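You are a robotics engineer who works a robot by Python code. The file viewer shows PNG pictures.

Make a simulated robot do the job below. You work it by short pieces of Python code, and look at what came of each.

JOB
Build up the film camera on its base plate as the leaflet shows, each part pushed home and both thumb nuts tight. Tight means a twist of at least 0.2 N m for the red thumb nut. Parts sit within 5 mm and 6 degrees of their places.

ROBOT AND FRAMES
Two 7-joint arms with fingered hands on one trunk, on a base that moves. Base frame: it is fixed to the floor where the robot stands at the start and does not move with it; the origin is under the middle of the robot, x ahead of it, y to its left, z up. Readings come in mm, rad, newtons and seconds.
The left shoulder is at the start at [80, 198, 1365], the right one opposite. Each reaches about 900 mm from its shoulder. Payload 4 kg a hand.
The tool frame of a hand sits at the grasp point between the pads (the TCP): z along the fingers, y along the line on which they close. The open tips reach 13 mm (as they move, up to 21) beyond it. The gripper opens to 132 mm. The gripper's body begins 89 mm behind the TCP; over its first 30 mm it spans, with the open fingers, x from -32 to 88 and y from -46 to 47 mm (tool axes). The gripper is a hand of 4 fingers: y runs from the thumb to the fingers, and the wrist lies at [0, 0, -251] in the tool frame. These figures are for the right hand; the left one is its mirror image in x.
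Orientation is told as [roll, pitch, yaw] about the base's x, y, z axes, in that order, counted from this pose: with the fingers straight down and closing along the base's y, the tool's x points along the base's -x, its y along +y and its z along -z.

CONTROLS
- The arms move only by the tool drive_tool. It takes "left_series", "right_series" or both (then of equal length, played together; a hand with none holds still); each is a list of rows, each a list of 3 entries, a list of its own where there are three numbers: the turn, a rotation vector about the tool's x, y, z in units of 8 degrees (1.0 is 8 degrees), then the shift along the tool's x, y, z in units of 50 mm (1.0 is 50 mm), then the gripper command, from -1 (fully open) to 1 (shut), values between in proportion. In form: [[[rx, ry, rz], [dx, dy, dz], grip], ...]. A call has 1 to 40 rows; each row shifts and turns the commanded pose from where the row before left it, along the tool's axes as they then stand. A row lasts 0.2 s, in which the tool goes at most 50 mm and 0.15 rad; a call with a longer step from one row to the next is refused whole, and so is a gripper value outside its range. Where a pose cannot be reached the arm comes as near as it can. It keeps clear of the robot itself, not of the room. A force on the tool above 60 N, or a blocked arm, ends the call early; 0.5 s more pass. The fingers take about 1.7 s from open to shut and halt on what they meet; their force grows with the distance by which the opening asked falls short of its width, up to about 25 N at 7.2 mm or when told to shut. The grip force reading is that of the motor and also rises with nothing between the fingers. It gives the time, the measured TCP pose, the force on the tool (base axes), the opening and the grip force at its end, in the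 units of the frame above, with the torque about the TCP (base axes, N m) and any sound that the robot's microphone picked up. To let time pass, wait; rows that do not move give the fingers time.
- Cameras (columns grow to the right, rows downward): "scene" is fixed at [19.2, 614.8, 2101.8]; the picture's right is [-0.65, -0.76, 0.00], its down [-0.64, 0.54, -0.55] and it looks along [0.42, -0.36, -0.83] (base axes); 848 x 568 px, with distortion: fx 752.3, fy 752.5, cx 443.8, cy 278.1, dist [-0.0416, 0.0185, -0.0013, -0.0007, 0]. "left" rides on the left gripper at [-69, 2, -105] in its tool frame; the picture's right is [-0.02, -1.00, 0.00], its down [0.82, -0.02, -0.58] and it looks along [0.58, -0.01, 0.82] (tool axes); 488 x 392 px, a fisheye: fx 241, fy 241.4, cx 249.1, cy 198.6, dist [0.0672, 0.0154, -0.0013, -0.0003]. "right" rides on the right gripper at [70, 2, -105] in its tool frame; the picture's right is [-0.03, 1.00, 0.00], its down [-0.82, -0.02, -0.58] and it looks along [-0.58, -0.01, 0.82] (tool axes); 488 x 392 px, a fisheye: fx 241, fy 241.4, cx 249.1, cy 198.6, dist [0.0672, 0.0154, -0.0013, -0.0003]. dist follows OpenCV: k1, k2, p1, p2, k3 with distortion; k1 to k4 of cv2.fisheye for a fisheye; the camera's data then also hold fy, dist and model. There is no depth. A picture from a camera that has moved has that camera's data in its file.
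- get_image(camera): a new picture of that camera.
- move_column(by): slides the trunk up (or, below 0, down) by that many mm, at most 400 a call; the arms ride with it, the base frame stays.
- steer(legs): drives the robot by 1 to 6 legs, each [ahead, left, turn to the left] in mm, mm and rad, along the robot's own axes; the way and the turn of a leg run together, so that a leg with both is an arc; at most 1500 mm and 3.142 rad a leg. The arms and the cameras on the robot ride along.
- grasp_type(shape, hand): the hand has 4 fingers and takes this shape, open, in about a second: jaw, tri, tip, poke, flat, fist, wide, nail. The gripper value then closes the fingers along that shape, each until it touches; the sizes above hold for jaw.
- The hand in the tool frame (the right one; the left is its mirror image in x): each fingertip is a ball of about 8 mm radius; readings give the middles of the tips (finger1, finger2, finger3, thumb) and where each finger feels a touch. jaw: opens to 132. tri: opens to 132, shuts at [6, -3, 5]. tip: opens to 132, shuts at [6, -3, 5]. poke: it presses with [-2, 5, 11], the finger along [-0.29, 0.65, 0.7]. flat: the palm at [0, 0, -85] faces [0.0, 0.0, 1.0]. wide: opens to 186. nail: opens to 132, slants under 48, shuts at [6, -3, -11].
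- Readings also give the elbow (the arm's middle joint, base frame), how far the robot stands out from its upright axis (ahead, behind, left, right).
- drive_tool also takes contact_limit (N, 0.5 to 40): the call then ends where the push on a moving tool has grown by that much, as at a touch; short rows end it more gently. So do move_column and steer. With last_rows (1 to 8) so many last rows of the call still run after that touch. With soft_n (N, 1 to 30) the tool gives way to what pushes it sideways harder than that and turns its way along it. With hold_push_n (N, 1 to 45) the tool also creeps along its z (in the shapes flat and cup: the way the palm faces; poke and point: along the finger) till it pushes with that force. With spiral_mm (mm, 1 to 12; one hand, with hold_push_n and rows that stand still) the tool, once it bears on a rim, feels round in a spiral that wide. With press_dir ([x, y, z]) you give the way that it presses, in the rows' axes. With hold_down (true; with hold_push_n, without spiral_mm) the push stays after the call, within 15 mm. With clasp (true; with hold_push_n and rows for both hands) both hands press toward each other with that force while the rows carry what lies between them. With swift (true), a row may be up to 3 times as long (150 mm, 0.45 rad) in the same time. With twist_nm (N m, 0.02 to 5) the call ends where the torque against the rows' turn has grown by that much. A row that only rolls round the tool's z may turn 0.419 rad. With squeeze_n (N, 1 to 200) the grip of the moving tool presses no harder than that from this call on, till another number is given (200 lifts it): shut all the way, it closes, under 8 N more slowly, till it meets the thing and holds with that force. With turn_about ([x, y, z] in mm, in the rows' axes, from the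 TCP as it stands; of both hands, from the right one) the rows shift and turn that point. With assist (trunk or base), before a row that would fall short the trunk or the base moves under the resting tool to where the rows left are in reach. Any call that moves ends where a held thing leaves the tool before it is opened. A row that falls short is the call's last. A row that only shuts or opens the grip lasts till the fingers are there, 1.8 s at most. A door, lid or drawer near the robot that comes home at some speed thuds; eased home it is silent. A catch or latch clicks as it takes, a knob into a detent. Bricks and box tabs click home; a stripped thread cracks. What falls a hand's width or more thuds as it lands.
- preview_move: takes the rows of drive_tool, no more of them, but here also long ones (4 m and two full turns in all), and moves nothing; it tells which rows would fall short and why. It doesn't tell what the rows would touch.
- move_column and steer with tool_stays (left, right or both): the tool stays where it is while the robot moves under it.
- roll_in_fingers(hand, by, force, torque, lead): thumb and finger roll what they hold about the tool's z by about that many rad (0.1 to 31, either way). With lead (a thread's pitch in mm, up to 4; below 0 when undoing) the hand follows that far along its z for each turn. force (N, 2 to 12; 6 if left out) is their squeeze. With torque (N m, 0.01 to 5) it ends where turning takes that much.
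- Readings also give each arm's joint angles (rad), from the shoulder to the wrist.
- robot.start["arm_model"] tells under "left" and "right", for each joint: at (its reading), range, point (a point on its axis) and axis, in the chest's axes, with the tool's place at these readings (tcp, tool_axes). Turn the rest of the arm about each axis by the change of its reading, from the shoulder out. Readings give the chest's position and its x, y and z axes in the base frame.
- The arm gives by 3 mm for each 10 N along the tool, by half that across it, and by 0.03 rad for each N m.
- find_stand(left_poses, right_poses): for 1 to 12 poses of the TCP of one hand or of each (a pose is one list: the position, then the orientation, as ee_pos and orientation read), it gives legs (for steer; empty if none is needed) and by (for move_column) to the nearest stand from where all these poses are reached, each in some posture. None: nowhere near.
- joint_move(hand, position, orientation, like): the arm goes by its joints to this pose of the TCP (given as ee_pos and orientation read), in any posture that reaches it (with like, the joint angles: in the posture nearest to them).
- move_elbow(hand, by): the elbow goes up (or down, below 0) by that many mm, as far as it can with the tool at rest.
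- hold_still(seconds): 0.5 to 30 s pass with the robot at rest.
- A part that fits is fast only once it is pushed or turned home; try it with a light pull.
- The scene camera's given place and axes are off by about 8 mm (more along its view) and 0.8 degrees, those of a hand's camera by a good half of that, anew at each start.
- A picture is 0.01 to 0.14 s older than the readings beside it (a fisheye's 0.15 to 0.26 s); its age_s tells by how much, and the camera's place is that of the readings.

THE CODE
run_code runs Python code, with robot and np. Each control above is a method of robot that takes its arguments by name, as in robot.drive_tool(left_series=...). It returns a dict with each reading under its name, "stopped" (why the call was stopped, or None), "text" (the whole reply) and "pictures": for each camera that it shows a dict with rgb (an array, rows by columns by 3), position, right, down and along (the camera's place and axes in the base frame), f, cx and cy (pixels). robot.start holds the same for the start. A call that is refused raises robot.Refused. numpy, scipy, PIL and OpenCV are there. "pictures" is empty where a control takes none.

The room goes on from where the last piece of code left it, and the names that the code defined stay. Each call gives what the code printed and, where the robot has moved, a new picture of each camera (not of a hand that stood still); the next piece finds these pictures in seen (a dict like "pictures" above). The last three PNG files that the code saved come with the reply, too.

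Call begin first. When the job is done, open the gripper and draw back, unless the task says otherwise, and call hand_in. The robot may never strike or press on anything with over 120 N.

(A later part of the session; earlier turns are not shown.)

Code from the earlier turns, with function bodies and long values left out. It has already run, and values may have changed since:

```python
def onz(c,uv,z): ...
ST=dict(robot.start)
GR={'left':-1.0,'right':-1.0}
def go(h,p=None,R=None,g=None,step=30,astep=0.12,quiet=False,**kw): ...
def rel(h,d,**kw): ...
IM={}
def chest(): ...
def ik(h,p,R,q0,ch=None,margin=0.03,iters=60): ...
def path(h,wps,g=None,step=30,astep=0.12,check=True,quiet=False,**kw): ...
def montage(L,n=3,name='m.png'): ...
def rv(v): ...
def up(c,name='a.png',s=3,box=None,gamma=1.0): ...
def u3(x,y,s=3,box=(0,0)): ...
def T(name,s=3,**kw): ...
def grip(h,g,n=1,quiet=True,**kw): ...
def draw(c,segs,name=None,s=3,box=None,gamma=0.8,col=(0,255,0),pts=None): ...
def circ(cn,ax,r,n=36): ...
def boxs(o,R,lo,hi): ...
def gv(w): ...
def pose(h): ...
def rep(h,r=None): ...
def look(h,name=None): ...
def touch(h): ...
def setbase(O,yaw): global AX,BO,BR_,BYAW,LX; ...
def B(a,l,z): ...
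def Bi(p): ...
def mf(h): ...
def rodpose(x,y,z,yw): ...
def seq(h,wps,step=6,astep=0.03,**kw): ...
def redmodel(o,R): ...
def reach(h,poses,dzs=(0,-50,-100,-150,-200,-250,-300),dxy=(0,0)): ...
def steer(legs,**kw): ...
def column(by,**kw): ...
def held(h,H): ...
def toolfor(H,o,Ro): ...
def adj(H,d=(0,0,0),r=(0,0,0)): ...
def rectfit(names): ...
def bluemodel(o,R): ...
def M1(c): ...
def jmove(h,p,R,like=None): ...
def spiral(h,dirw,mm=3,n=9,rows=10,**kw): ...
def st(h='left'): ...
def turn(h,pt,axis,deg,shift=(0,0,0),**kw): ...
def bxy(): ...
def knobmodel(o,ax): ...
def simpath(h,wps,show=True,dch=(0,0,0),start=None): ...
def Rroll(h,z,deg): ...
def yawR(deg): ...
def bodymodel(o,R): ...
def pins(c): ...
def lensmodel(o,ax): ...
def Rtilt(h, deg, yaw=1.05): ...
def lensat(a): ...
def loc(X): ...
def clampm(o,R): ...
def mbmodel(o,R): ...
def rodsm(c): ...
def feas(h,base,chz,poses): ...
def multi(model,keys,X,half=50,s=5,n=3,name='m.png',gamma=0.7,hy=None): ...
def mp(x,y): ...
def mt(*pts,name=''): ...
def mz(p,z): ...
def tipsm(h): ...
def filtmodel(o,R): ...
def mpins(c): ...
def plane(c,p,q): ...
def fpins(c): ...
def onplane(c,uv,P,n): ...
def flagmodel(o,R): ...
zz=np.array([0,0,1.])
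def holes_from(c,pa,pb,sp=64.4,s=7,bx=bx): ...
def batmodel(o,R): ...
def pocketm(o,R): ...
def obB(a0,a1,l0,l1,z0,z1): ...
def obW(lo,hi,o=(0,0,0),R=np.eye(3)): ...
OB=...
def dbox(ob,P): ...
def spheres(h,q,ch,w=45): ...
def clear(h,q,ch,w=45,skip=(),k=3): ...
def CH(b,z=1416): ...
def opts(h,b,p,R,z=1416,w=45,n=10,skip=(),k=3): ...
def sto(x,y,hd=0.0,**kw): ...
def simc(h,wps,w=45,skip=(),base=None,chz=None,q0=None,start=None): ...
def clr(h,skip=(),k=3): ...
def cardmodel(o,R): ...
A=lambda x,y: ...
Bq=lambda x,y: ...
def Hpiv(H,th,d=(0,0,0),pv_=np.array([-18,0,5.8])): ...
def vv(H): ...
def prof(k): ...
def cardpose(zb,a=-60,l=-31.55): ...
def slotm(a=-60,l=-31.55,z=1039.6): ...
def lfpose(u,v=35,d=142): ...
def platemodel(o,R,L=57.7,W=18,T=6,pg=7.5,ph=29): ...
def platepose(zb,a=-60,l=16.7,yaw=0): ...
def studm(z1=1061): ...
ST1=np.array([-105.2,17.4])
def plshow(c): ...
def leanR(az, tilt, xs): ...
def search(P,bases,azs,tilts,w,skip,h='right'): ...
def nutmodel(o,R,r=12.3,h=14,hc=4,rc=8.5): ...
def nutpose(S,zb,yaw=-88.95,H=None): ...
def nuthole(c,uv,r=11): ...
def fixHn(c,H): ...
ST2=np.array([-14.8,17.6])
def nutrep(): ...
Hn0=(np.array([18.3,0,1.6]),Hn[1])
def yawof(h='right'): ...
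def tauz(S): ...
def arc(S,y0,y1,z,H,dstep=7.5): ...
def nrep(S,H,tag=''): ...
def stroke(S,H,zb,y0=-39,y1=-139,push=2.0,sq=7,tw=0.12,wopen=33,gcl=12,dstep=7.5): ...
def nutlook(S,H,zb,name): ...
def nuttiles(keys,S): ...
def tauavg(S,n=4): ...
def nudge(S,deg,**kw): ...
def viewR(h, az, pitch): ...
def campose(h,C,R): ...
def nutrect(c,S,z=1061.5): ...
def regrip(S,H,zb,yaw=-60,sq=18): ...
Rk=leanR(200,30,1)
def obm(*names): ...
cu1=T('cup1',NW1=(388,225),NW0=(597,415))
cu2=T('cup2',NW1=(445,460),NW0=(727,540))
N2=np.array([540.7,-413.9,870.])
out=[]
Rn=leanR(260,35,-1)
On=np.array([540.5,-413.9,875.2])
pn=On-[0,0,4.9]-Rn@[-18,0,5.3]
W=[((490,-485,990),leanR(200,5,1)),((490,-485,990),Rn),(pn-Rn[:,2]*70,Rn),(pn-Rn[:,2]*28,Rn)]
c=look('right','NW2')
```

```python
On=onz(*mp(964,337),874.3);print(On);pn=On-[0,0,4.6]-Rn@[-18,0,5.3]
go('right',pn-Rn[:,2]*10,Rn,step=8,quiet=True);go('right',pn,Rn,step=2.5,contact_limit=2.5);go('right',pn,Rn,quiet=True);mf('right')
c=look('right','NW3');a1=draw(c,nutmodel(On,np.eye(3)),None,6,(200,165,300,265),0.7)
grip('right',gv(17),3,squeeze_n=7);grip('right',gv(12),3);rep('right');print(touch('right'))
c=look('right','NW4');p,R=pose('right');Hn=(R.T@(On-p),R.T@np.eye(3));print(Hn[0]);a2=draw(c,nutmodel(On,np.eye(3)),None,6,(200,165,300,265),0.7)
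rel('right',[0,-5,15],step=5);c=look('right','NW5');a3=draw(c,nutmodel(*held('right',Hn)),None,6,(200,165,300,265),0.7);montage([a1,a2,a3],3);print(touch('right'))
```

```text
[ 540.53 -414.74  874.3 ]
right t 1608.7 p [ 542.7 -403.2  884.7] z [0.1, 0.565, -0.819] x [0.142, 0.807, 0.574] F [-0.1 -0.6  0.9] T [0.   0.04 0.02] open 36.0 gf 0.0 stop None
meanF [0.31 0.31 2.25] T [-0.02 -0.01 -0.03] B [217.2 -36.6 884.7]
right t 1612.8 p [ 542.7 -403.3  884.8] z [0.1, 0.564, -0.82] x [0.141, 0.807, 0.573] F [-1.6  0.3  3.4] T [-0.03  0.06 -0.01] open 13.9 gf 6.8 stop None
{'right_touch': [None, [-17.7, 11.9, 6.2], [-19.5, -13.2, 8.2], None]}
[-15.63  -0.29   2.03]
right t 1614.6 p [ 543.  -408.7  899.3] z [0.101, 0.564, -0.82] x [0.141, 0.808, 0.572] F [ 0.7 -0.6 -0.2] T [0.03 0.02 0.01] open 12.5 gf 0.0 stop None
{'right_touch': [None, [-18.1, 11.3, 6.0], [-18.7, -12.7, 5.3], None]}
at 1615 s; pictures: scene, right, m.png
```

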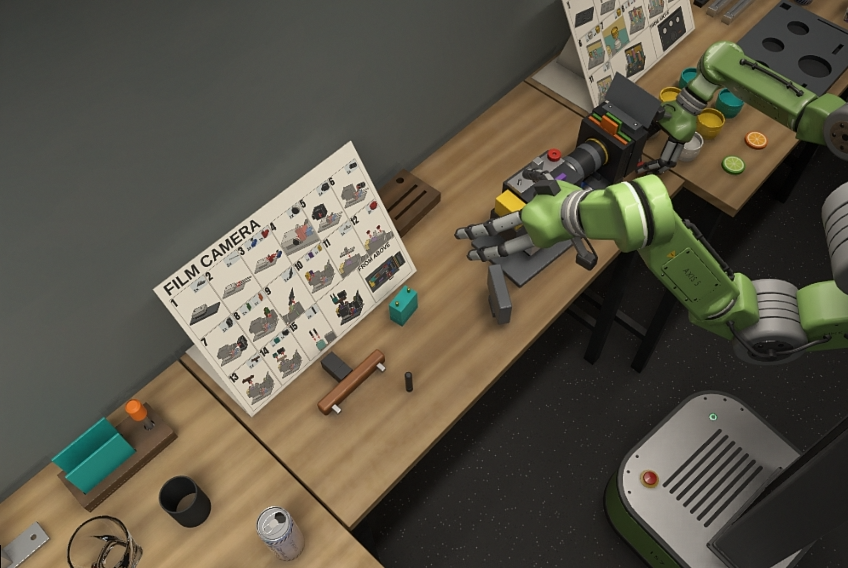

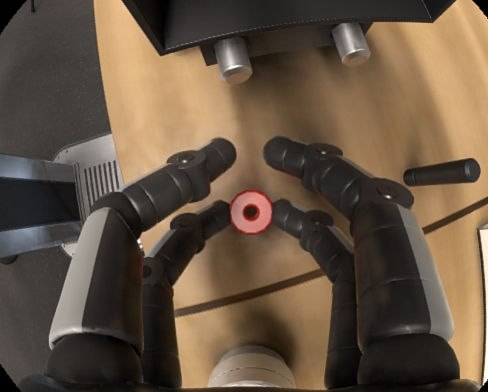

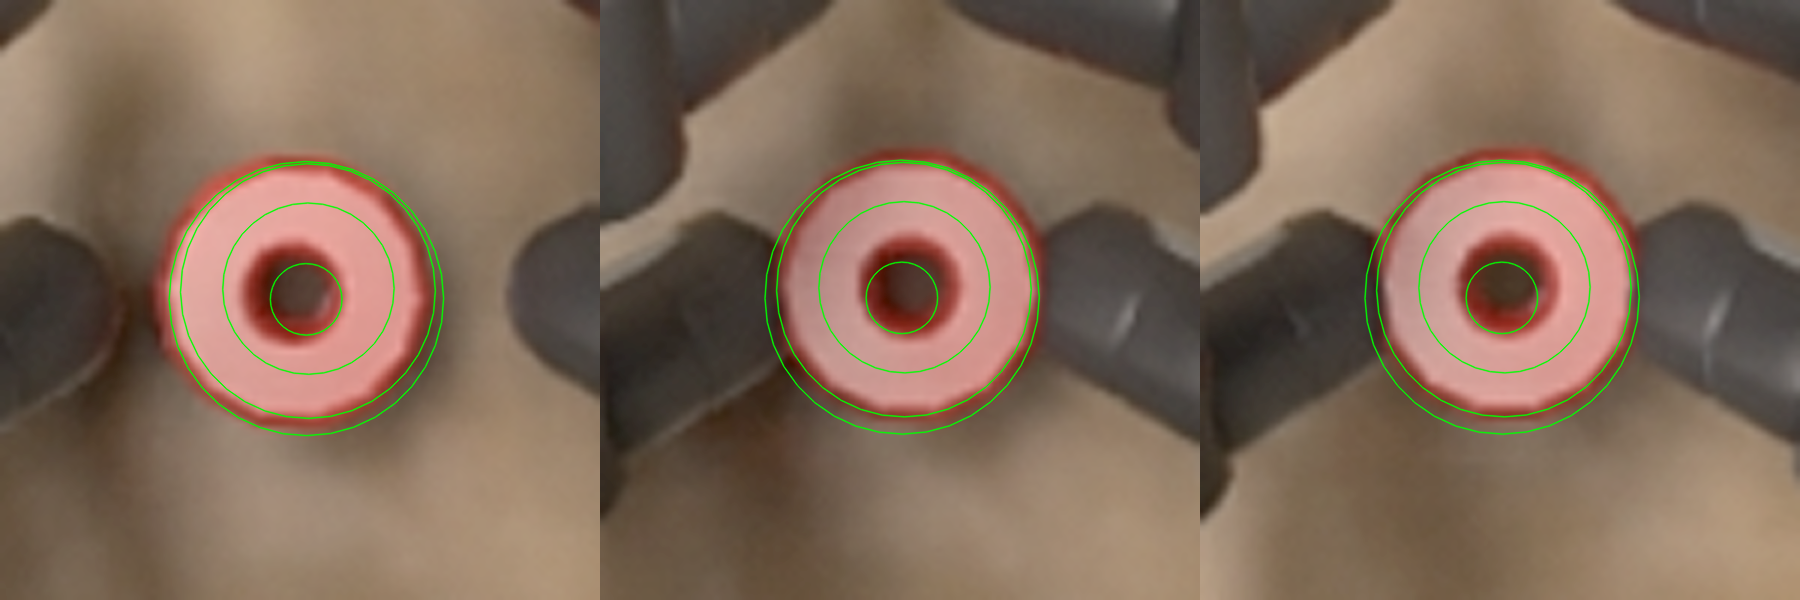

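```python
del OB['nut2']
W=[((540,-445,945),Rn),((530,-450,1165),Rn)];simc('right',W,14);path('right',W,step=25,quiet=True);print(touch('right'));clr('right')
Rn2=leanR(271.05,35,-1)
def nutpose2(S,zb): return B(S[0],S[1],zb+14)-Rn2@Hn[0],Rn2
for b in[(0,0),(0,40),(20,0)]:
    print(b);opts('right',b,*nutpose2(ST1,1053),w=14,skip=('stud1','tplate'),n=3)
```

```text
[ 0.18 -0.02  1.18  0.36  1.2  -1.85  0.55] err 0.0 m6 1.77 [(37, 'flag', 'cam'), (39, 'cup2', 'f-18'), (40, 'table', 'f-18tip')]
[ 0.19 -0.02  1.62  0.38  1.63 -2.48  1.2 ] err 0.0 m6 1.93 [(47, 'flag', 'f+18tip'), (54, 'flag', 'f+18'), (55, 'flag', 'cam')]
{'right_touch': [None, [-18.2, 12.2, 6.1], [-19.0, -11.0, 6.2], None]}
right [ 0.19 -0.02  1.63  0.38  1.64 -2.49  1.21] [(75, 'flag', 'f+18tip'), (88, 'flag', 'f-18tip'), (91, 'flag', 'f+18')]
(0, 0)
   right (0, 0) [ 0.03  0.23  1.1   0.48  1.43 -2.24  0.9 ] [(15, 'body', 'f-18tip'), (16, 'card', 'f-18'), (20, 'bat', 'f-18tip')]
   right (0, 0) [ 0.03  0.36  0.63  0.98  1.63 -2.49  1.18] [(15, 'body', 'f-18tip'), (16, 'card', 'f-18'), (20, 'bat', 'f-18tip')]
(0, 40)
   right (0, 40) [ 0.11  0.24  1.1   0.45  1.47 -2.3   0.87] [(15, 'body', 'f-18tip'), (16, 'card', 'f-18'), (20, 'bat', 'f-18tip')]
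(20, 0)
   right (20, 0) [ 0.03  0.11  1.2   0.51  1.45 -2.27  0.93] [(15, 'body', 'f-18tip'), (16, 'card', 'f-18'), (20, 'bat', 'f-18tip')]
   right (20, 0) [ 0.03  0.3   0.62  1.11  1.71 -2.58  1.28] [(15, 'body', 'f-18tip'), (16, 'card', 'f-18'), (20, 'bat', 'f-18tip')]
at 1618 s; pictures: scene, right
```

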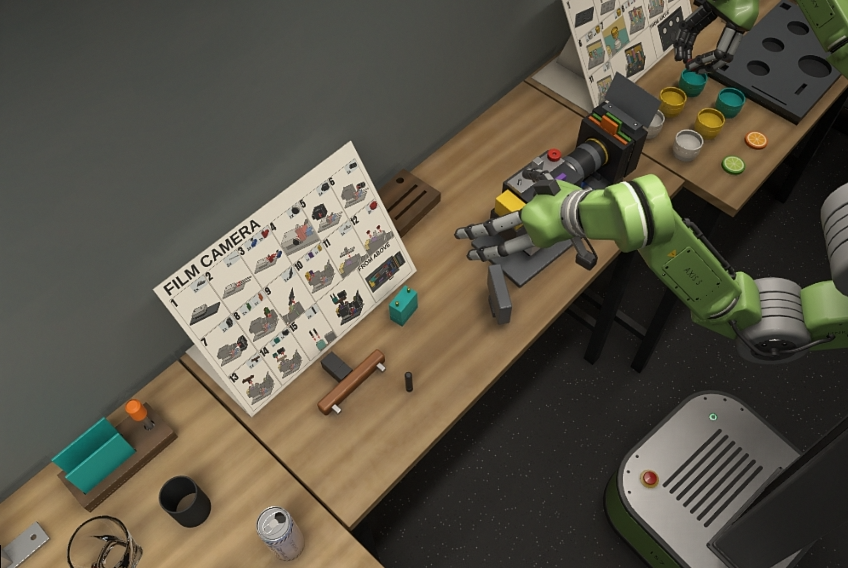

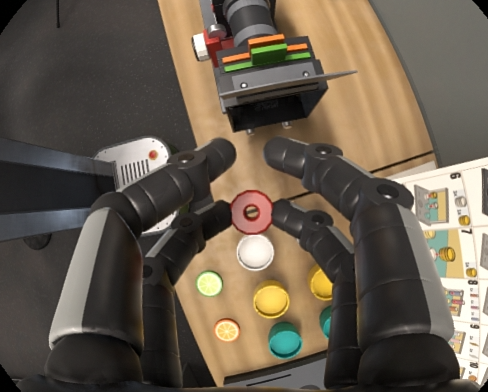

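```python
sto(0,-20);clr('left');clr('right');print(touch('right'))
Hn=fixHn(look('right','NW6'),Hn);print(Hn[0])
W=[nutpose2(ST1,1110),nutpose2(ST1+[-20,0],1070)];simc('right',W,14);path('right',W,step=20,quiet=True);go('right',*W[-1],quiet=True);c=look('right','NW7');Hn=fixHn(c,Hn);print(Hn[0])
def studm(z1=1062):
    S=[]
    for s in(ST1,ST2): S+=[circ(B(s[0],s[1],1047.8),zz,3),circ(B(s[0],s[1],z1),zz,2.5)]
    return S
draw(c,studm()+nutmodel(*held('right',Hn)),'a.png',8,(195,170,305,290),0.8)
```

```text
base [0.4, -21.9, 0.003] chest [1.5, -20.6, 1403.3] stop None
left t 1620.9 p [ 476.7  392.2 1241.7] z [0.751, 0.097, -0.653] x [0.648, 0.079, 0.757] F [0.2 0.3 0.4] T [-0.03 -0.03 -0.02] open 130.6 gf 0.0 stop None
right t 1620.9 p [ 554.  -163.1 1165.1] z [0.092, 0.565, -0.82] x [0.132, 0.809, 0.573] F [ 0.  -0.3 -0.6] T [-0.01  0.02 -0.01] open 12.5 gf 0.0 stop None
left [ 0.74 -0.67  1.6   1.49  1.13 -2.03 -1.29] [(258, 'can', 'f-18tip'), (264, 'can', 'f-18'), (291, 'can', 'cam')]
right [ 0.19 -0.01  1.63  0.38  1.64 -2.49  1.21] [(79, 'nutF', 'f-18tip'), (80, 'card', 'f-18tip'), (81, 'peg', 'f-18tip')]
{'right_touch': [None, [-18.2, 12.2, 6.1], [-19.0, -11.0, 6.2], None]}
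[-14.81   0.17   2.6 ]
[-0.01  0.27  1.27  0.37  1.51 -2.35  1.07] err 0.0 m6 2.35 [(47, 'peg', 'f-18tip'), (52, 'stud1', 'f-18tip'), (57, 'card', 'f-18tip')]
[-0.05  0.23  1.18  0.44  1.42 -2.23  0.99] err 0.0 m6 2.23 [(19, 'stud1', 'f-18tip'), (27, 'tplate', 'f-18tip'), (31, 'stud1', 'f-18')]
[-15.05   0.15   2.43]
at 1625 s; pictures: scene, right, left, a.png
```

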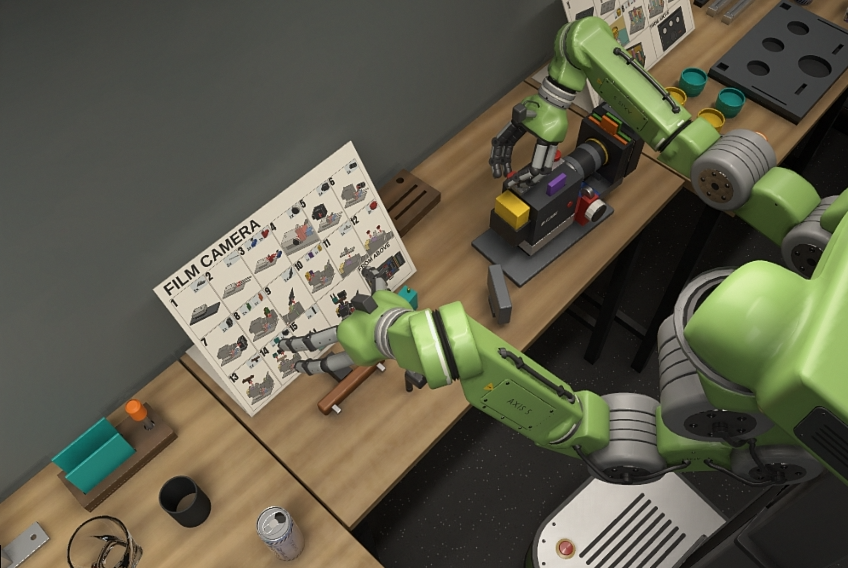

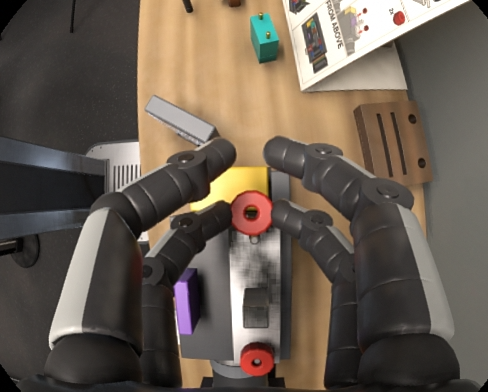

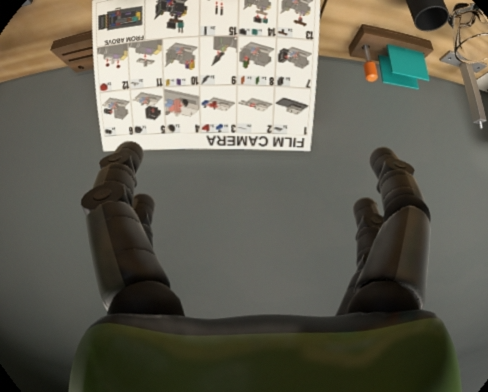

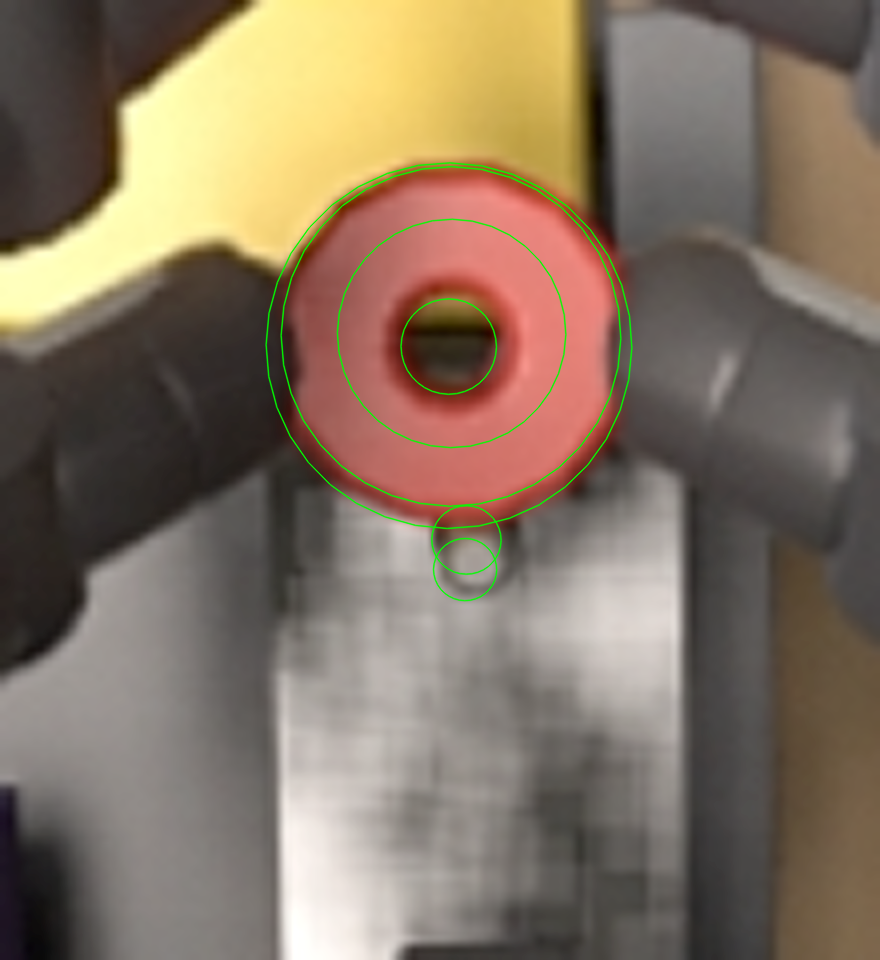

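```python
S1=ST1+[-0.5,0.3]
path('right',[nutpose2(S1,1068),nutpose2(S1,1064.5)],step=8,quiet=True);go('right',*nutpose2(S1,1064.5),quiet=True);c=look('right','NW8');nutrep()
draw(c,studm()+nutmodel(*held('right',Hn)),'a.png',14,(222,185,282,240),0.8)
```

```text
nut a,l,bottom [-105.57   17.47 1064.25] F [-0.5, -0.7, 0.7] T [0.02, 0.02, 0.03] open 12.5
at 1627 s; pictures: scene, right, a.png
```

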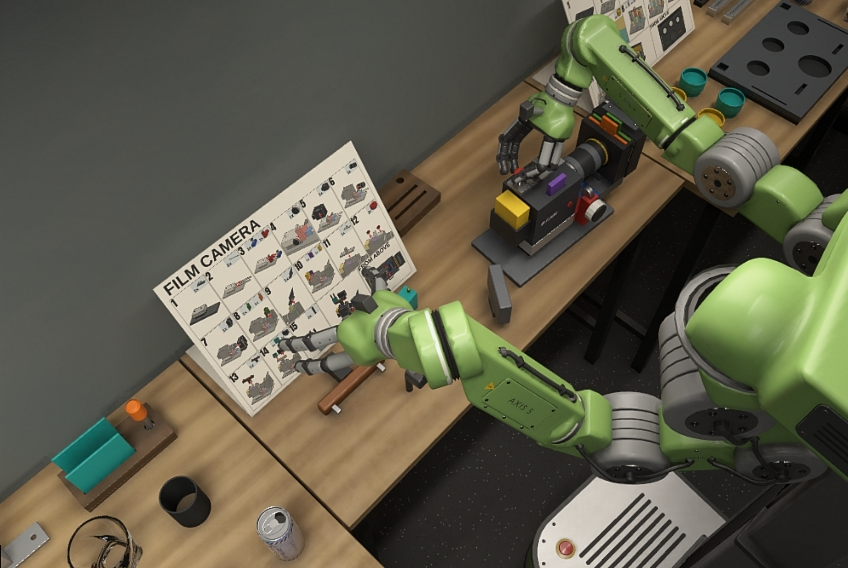

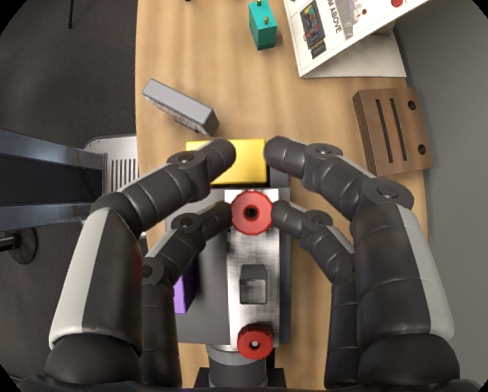

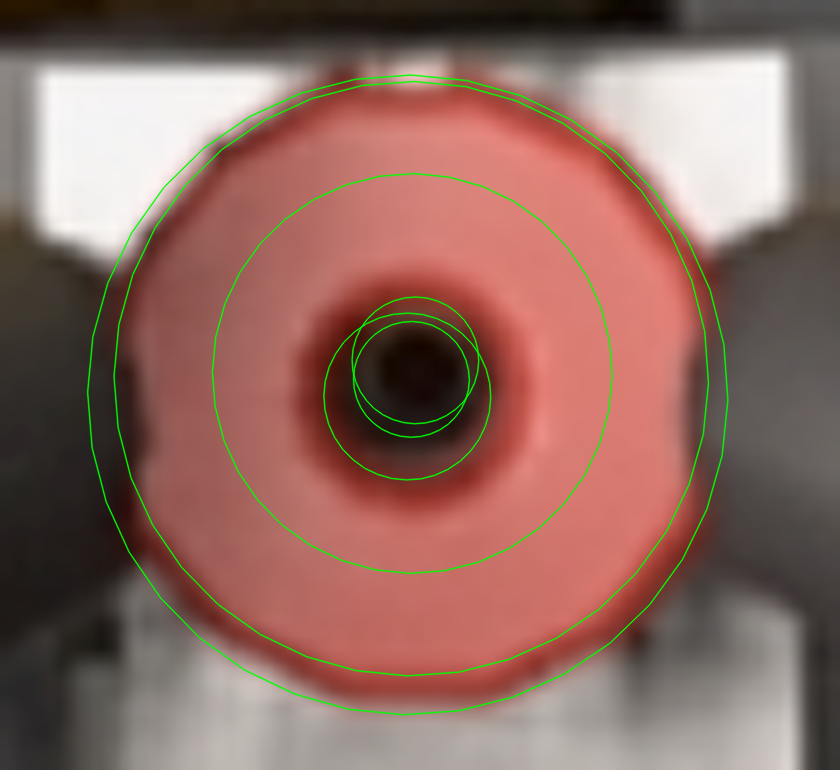

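```python
go('right',*nutpose2(S1,1049),step=1.2,contact_limit=2.5);mf('right');nutrep()
c=look('right','NW9');a1=draw(c,[],None,12,(222,185,282,240),0.8)
p,R=pose('right');grip('right',GR['right'],4,hold_push_n=2.5,press_dir=(R.T@-zz).tolist());mf('right');nutrep()
c=look('right','NW10');a2=draw(c,[],None,12,(222,185,282,240),0.8);montage([a1,a2],2)
```

```text
right t 1629.7 p [ 591.3  -69.4 1076.7] z [-0.005, 0.57, -0.821] x [-0.015, 0.821, 0.57] F [ 1.5 -1.4  1.4] T [-0.01  0.    0.02] open 12.6 gf 0.0 stop stopped in row 12 (right hand): the force on the tool changed by as much as was asked; the commanded pose now lies on the row's line, as far along as the tool got
meanF [ 0.23 -1.24  0.13] T [-0.02 -0.01  0.01] B [-115.6   18.1 1076.7]
nut a,l,bottom [-104.62   18.28 1052.1 ] F [-0.1, -1.7, 0.4] T [-0.02, -0.01, 0.01] open 12.6
meanF [-1.67 -1.83  2.15] T [-0.06  0.03 -0.01] B [-115.8   18.3 1076.5]
nut a,l,bottom [-104.8    18.5  1051.93] F [-1.8, -1.5, 1.9] T [-0.06, 0.03, -0.01] open 12.6
at 1633 s; pictures: scene, right, m.png
```

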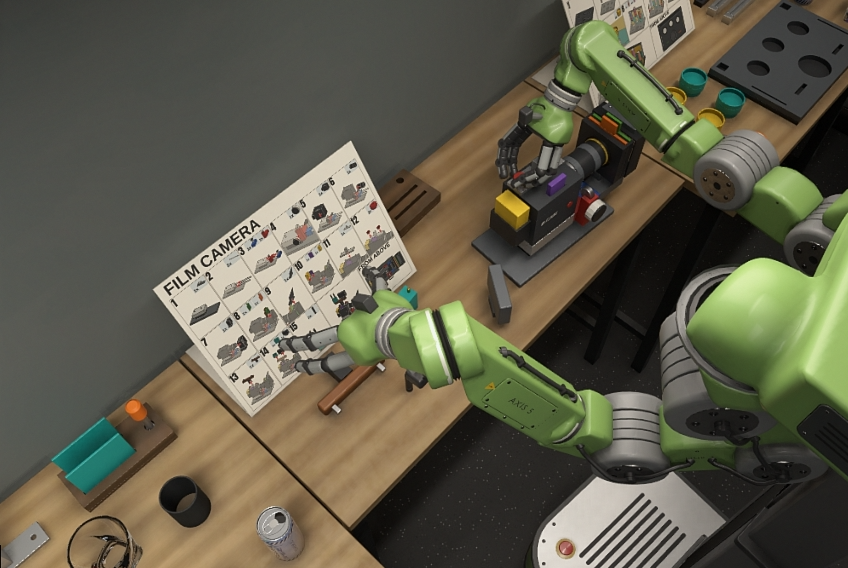

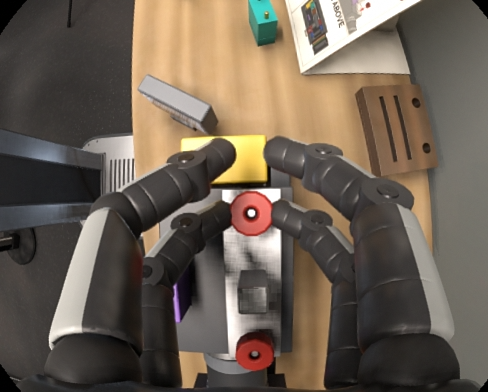

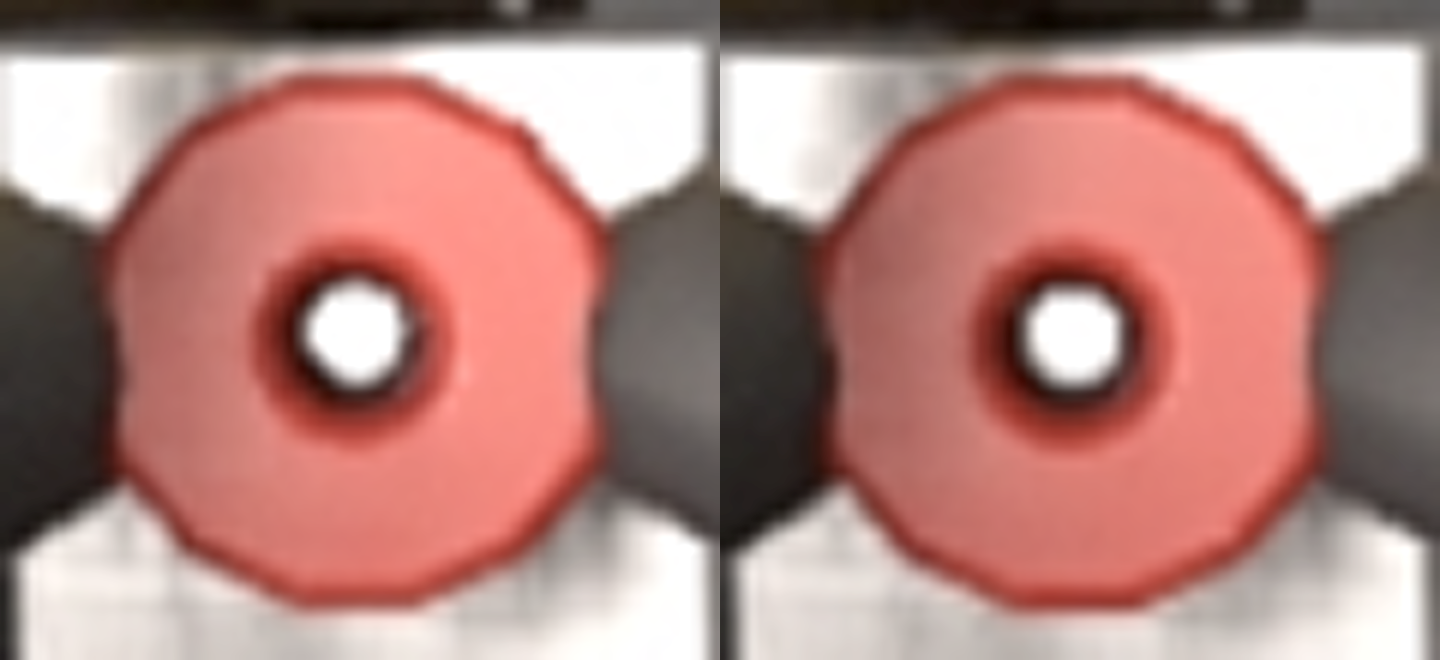

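```python
grip('right',gv(34),2);rel('right',[0,0,20],step=8,quiet=True)
Hf0=(np.array([-18.3,0,1.6]),Hn0[1]);ST1=np.array([-105.2,17.7])
W=[nutpose(ST1,1075,-89,Hf0),nutpose(ST1,1052.3,-89,Hf0)];simc('right',W,34,('stud1',));path('right',W,step=10,quiet=True);go('right',*W[-1],quiet=True)
c=look('right','NW11');q=np.array(ST['right_joint angles'])
for yaw in(-20,-30,-40,-89,-140,-150,-160):
    p,R=nutpose(ST1,1047,yaw,Hf0);q1,_,_=ik('right',p,R,q);print(yaw,round(q1[6],2),clear('right',q1,chest(),34,('stud1','tplate','body'),3))
draw(c,studm()+nutmodel(*held('right',Hf0)),'a.png',8,(195,170,305,270),0.8)
```

```text
[-0.3   0.38  1.15  0.35  0.92 -2.42  1.2 ] err 0.0 m6 2.28 [(26, 'card', 'f-18tip'), (27, 'card', 'f-18'), (29, 'tplate', 'f-18tip')]
[-0.3   0.36  1.1   0.39  0.88 -2.36  1.16] err 0.0 m6 2.36 [(10, 'tplate', 'f-18tip'), (15, 'body', 'f-18tip'), (16, 'bat', 'f+18tip')]
-20 0.07 [(-3, 'peg', 'f-18'), (2, 'card', 'f+18'), (6, 'peg', 'f-18tip')]
-30 0.23 [(3, 'peg', 'f-18'), (8, 'card', 'f+18'), (9, 'peg', 'f-18tip')]
-40 0.38 [(9, 'peg', 'f-18'), (11, 'bat', 'f+18tip'), (11, 'bat', 'f-18tip')]
-89 1.14 [(11, 'bat', 'f+18tip'), (15, 'bat', 'f-18tip'), (19, 'card', 'f-18')]
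-140 1.93 [(7, 'peg', 'f-18'), (11, 'bat', 'f+18tip'), (11, 'bat', 'f-18tip')]
-150 2.08 [(1, 'peg', 'f-18'), (8, 'peg', 'f-18tip'), (11, 'bat', 'f+18tip')]
-160 2.24 [(-4, 'peg', 'f-18'), (6, 'peg', 'f-18tip'), (11, 'bat', 'f-18tip')]
at 1638 s; pictures: scene, right, a.png
```

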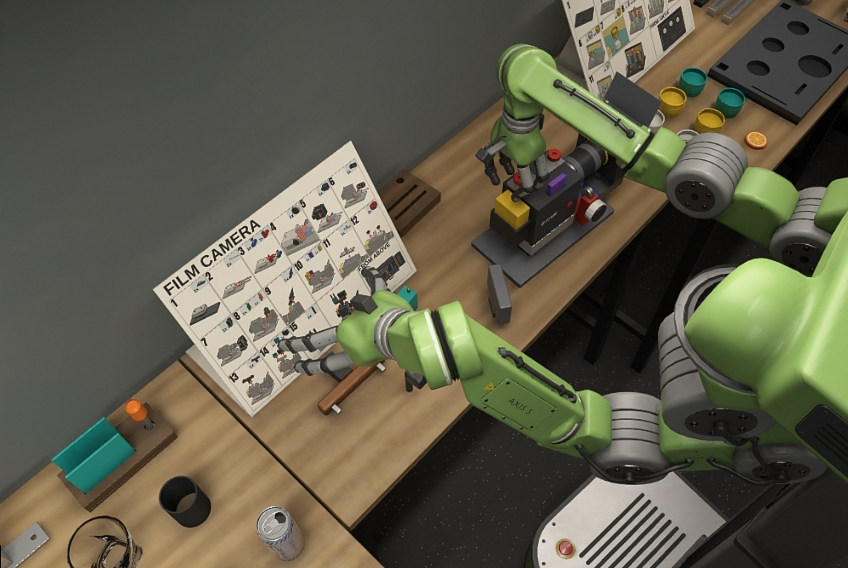

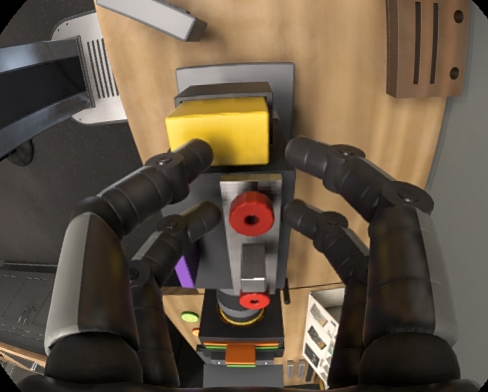

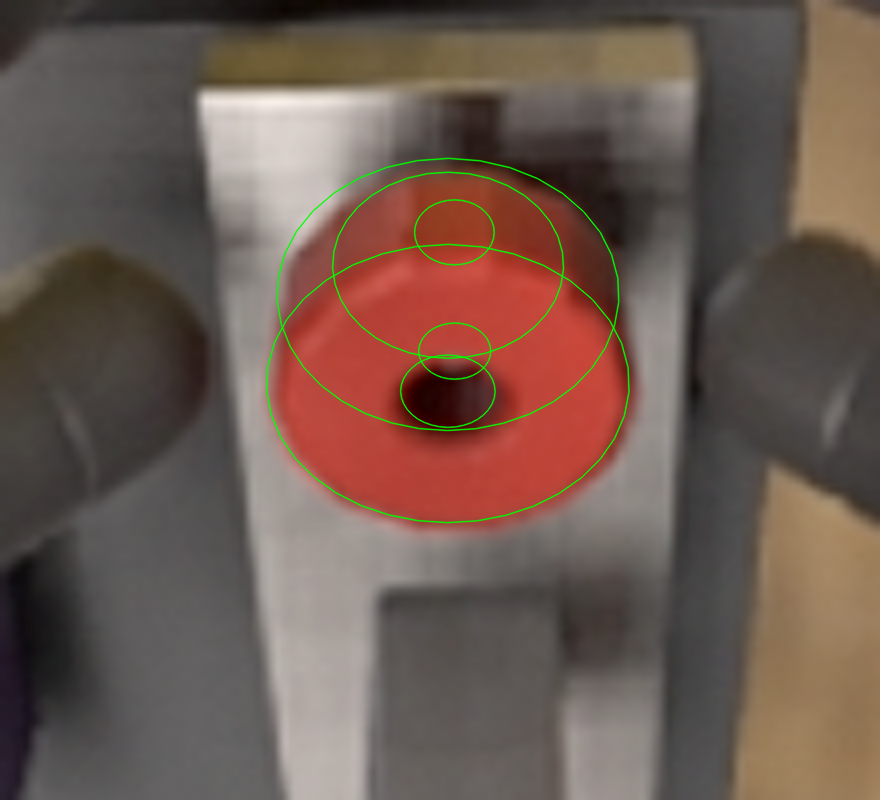

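```python
zb=1052.6
for i in range(8):
    r=stroke(ST1,Hf0,zb,push=2.0 if i<3 else None);zb-=0.28
    if r['stopped'] or tauz(ST1)>0.12: break
nutlook(ST1,Hf0,zb,'NW12');nuttiles(['NW11','NW12'],ST1)
```

```text
grip yaw -39 nut [  -0.2    0.3 1052.4] F [-0.4 -0.3 -1. ] tau -0.011 open 15.8 gf 7.0 
 end yaw -139 nut [  -0.3   -0.2 1051.4] F [-1.5 -1.3  1.6] tau 0.031 open 15.9 gf 6.7 
grip yaw -39 nut [   0.2    0.2 1052.1] F [-0.4 -0.4 -0.8] tau 0.001 open 17.6 gf 6.7 
 end yaw -139 nut [  -0.4    0.3 1049.6] F [-2.7 -1.8  2.8] tau 0.048 open 18.1 gf 6.7 
grip yaw -39 nut [   0.1   -0.  1052.5] F [ 0.5  0.1 -0.6] tau -0.027 open 18.9 gf 7.0 
 end yaw -139 nut [   0.5    0.1 1050.6] F [ 0.6 -1.2  1.3] tau 0.046 open 18.5 gf 6.4 
grip yaw -39 nut [   0.2    0.3 1052.3] F [ 0.4  0.  -0.7] tau -0.025 open 16.7 gf 6.8 
 end yaw -139 nut [  -0.1   -0.  1051.9] F [ 1.1 -0.3 -1.2] tau -0.007 open 16.6 gf 7.2 
grip yaw -39 nut [  -0.     0.1 1051.4] F [ 0.2  0.9 -0.7] tau -0.025 open 19.3 gf 7.3 
 end yaw -139 nut [  -0.5    0.2 1050.9] F [-0.9 -1.9 -1.4] tau 0.005 open 18.9 gf 6.8 
grip yaw -39 nut [  -0.4    0.3 1051.5] F [ 1.  -0.3 -0.8] tau -0.047 open 18.2 gf 7.1 
 end yaw -139 nut [  -0.     0.1 1051.7] F [-0.4  0.1 -0.9] tau 0.016 open 18.0 gf 7.0 
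grip yaw -39 nut [   0.1    0.3 1050.7] F [ 0.  -0.7 -0.2] tau 0.010 open 17.3 gf 6.9 
 end yaw -139 nut [  -0.2    0.  1050.4] F [ 0.  -1.3 -0.6] tau 0.012 open 17.2 gf 6.8 
grip yaw -39 nut [  -0.   -0. 1051.] F [ 0.3 -0.  -0.5] tau -0.004 open 16.0 gf 7.0 
 end yaw -139 nut [   0.    -0.1 1050.8] F [-0.3  0.1 -0.3] tau 0.015 open 15.6 gf 6.4
at 1742 s; pictures: scene, m.png
```

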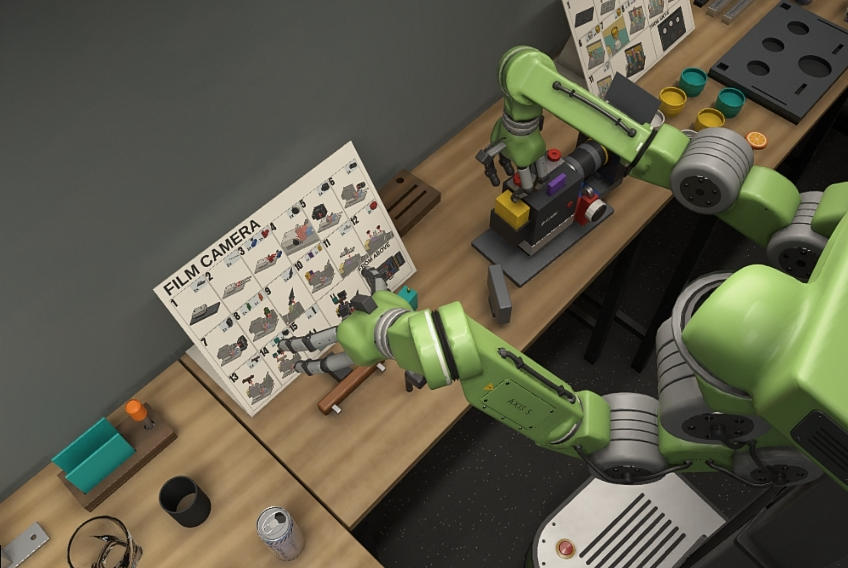

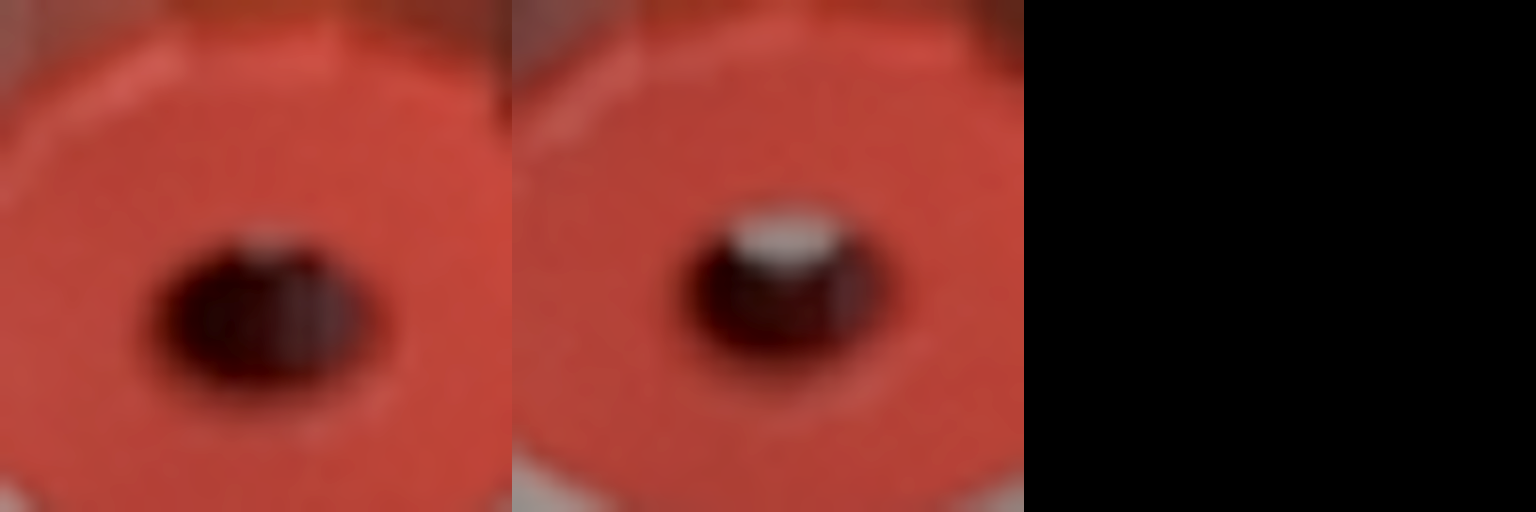

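```python
for i in range(12):
    r=stroke(ST1,Hf0,max(zb,1047.8)-0.2,push=None);zb-=0.28
    if r['stopped'] or tauz(ST1)>0.11: break
print(i);c=look('right','NW13');print('tau',tauavg(ST1));nuttiles(['NW11','NW12','NW13'],ST1)
```

```text
grip yaw -39 nut [  -0.4    0.2 1050.3] F [-0.3  0.1  0.1] tau -0.028 open 16.5 gf 6.8 
 end yaw -139 nut [   0.1   -0.3 1050.3] F [-1.5  0.7  1. ] tau 0.007 open 16.1 gf 7.6 
grip yaw -39 nut [  -0.     0.3 1049.8] F [ 0.1 -0.4 -0.6] tau -0.035 open 19.7 gf 6.4 
 end yaw -139 nut [   0.1    0.5 1049.5] F [-1.1 -0.8 -0.1] tau 0.012 open 19.1 gf 6.7 
grip yaw -39 nut [  -0.3    0.1 1049.9] F [ 0.7 -0.  -0.2] tau -0.017 open 15.6 gf 6.8 
 end yaw -139 nut [  -0.     0.3 1049.9] F [-0.4 -1.2 -1. ] tau 0.018 open 15.3 gf 6.5 
grip yaw -39 nut [   0.1   -0.2 1048.9] F [-0.4 -0.6 -0.1] tau -0.027 open 16.9 gf 7.2 
 end yaw -139 nut [  -0.     0.7 1048.7] F [-2.5  0.3 -1.1] tau -0.006 open 16.9 gf 7.1 
grip yaw -39 nut [   0.1    0.1 1049.2] F [ 0.3  0.2 -0.8] tau -0.036 open 18.3 gf 7.5 
 end yaw -139 nut [  -0.     0.1 1049.2] F [-0.6  1.5 -1.6] tau -0.002 open 18.1 gf 7.0 
grip yaw -39 nut [   0.1    0.3 1048.6] F [ 1.4 -0.9 -0.1] tau -0.014 open 16.1 gf 6.9 
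 end yaw -139 nut [  -0.3   -0.3 1048.6] F [ 0.1 -0.1 -1.1] tau -0.003 open 15.4 gf 7.2 
grip yaw -39 nut [   0.2    0.6 1048.9] F [ 0.4 -0.4 -0. ] tau -0.049 open 15.3 gf 6.8 
 end yaw -139 nut [   0.3   -1.  1048.5] F [ 0.8  1.6 -1.3] tau 0.021 open 15.4 gf 7.0 
grip yaw -39 nut [  -0.     1.1 1048.3] F [ 0.1 -0.7 -0.4] tau 0.018 open 17.0 gf 7.6 
 end yaw -139 nut [  -0.8    0.1 1048.4] F [ 0.2 -2.3 -1. ] tau 0.006 open 17.0 gf 7.1 
grip yaw -39 nut [  -0.4    0.2 1048.2] F [ 0.2 -0.4 -0. ] tau -0.007 open 17.3 gf 7.1 
 end yaw -91 nut [   1.7    0.  1046.7] F [ 1.  -0.4 -0.6] tau 0.103 open 17.4 gf 6.7 stopped in row 8 (right hand): the torque grew by the amount asked; the commanded pose is now the measured one
8
tau 0.09279364176387948
at 1853 s; pictures: scene, right, m.png
```

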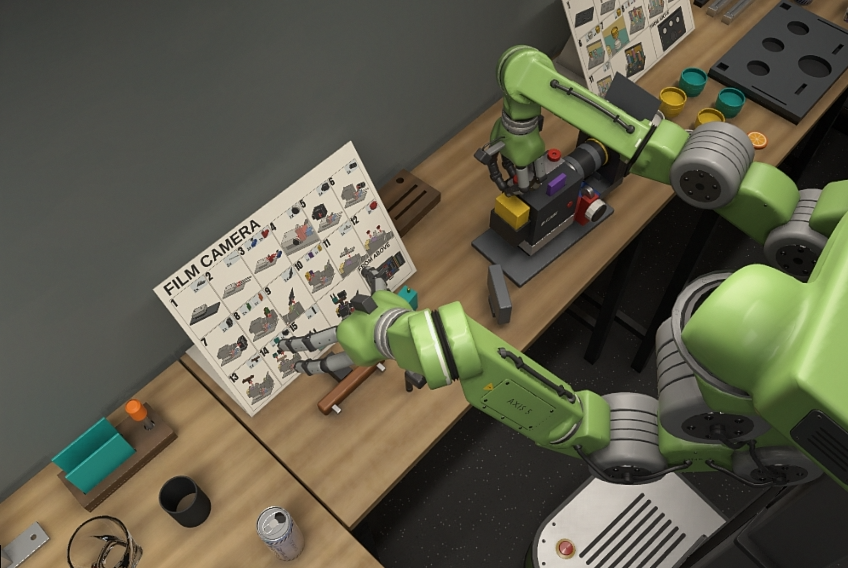

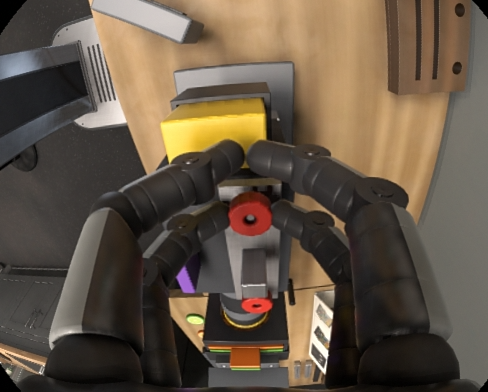

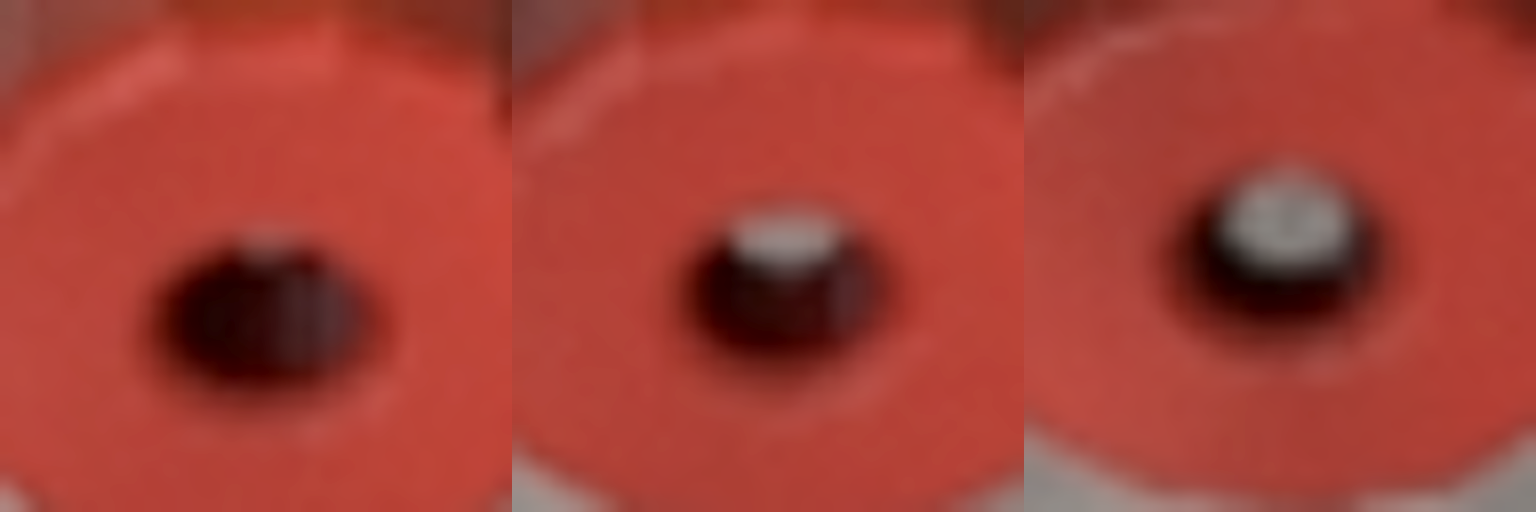

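```python
nudge(ST1,-2);grip('right',gv(33),2);path('right',arc(ST1,yawof(),-42,1047.6+15.6,Hf0,8),astep=0.145,check=False,quiet=True);go('right',*nutpose(ST1,1047.6,-42,Hf0),quiet=True)
t0=tauavg(ST1,8);print('zero',t0);grip('right',1,5,squeeze_n=18);nrep(ST1,Hf0,'grip');T_=[]
for i in range(12):
    nudge(ST1,8 if i<9 else 7);t=tauavg(ST1,4)-t0;nrep(ST1,Hf0,'avg %.3f'%t)
    T_.append(nutrect(look('right','NV%d'%i),ST1))
    if t>0.29: break
montage([up(a,None,1,None,0.7) for a in T_],4)
```

```text
zero 0.0003509568080998244
grip yaw -42 nut [   0.    -0.  1046.9] F [-0.7 -0.6 -1.1] tau 0.016 open 6.0 gf 17.9 
avg 0.143 yaw -50 nut [   0.1    0.1 1046.7] F [-1.3 -1.  -1.3] tau 0.140 open 6.0 gf 18.5 
avg 0.147 yaw -57 nut [   0.1    0.2 1047.5] F [ 0.1 -2.3 -1.4] tau 0.181 open 5.9 gf 18.0 
avg 0.180 yaw -65 nut [   0.2   -0.  1047.5] F [ 2.3 -2.1 -0.6] tau 0.158 open 5.9 gf 17.9 
avg 0.166 yaw -73 nut [   0.1    0.6 1047.5] F [ 1.5 -2.9 -1.5] tau 0.157 open 5.9 gf 18.1 
avg 0.237 yaw -81 nut [   0.2    0.3 1047.2] F [ 1.  -1.4 -1.5] tau 0.265 open 5.8 gf 18.0 
avg 0.257 yaw -89 nut [  -0.1    0.1 1047.1] F [ 1.1 -1.9  0.3] tau 0.250 open 5.8 gf 18.8 
avg 0.258 yaw -97 nut [  -0.    0. 1047.] F [ 1.8 -1.9 -0.1] tau 0.253 open 5.8 gf 17.6 
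avg 0.297 yaw -105 nut [  -0.    -0.3 1047.1] F [ 2.3 -2.7  0.5] tau 0.307 open 5.8 gf 18.0
at 1899 s; pictures: scene, right, m.png
```

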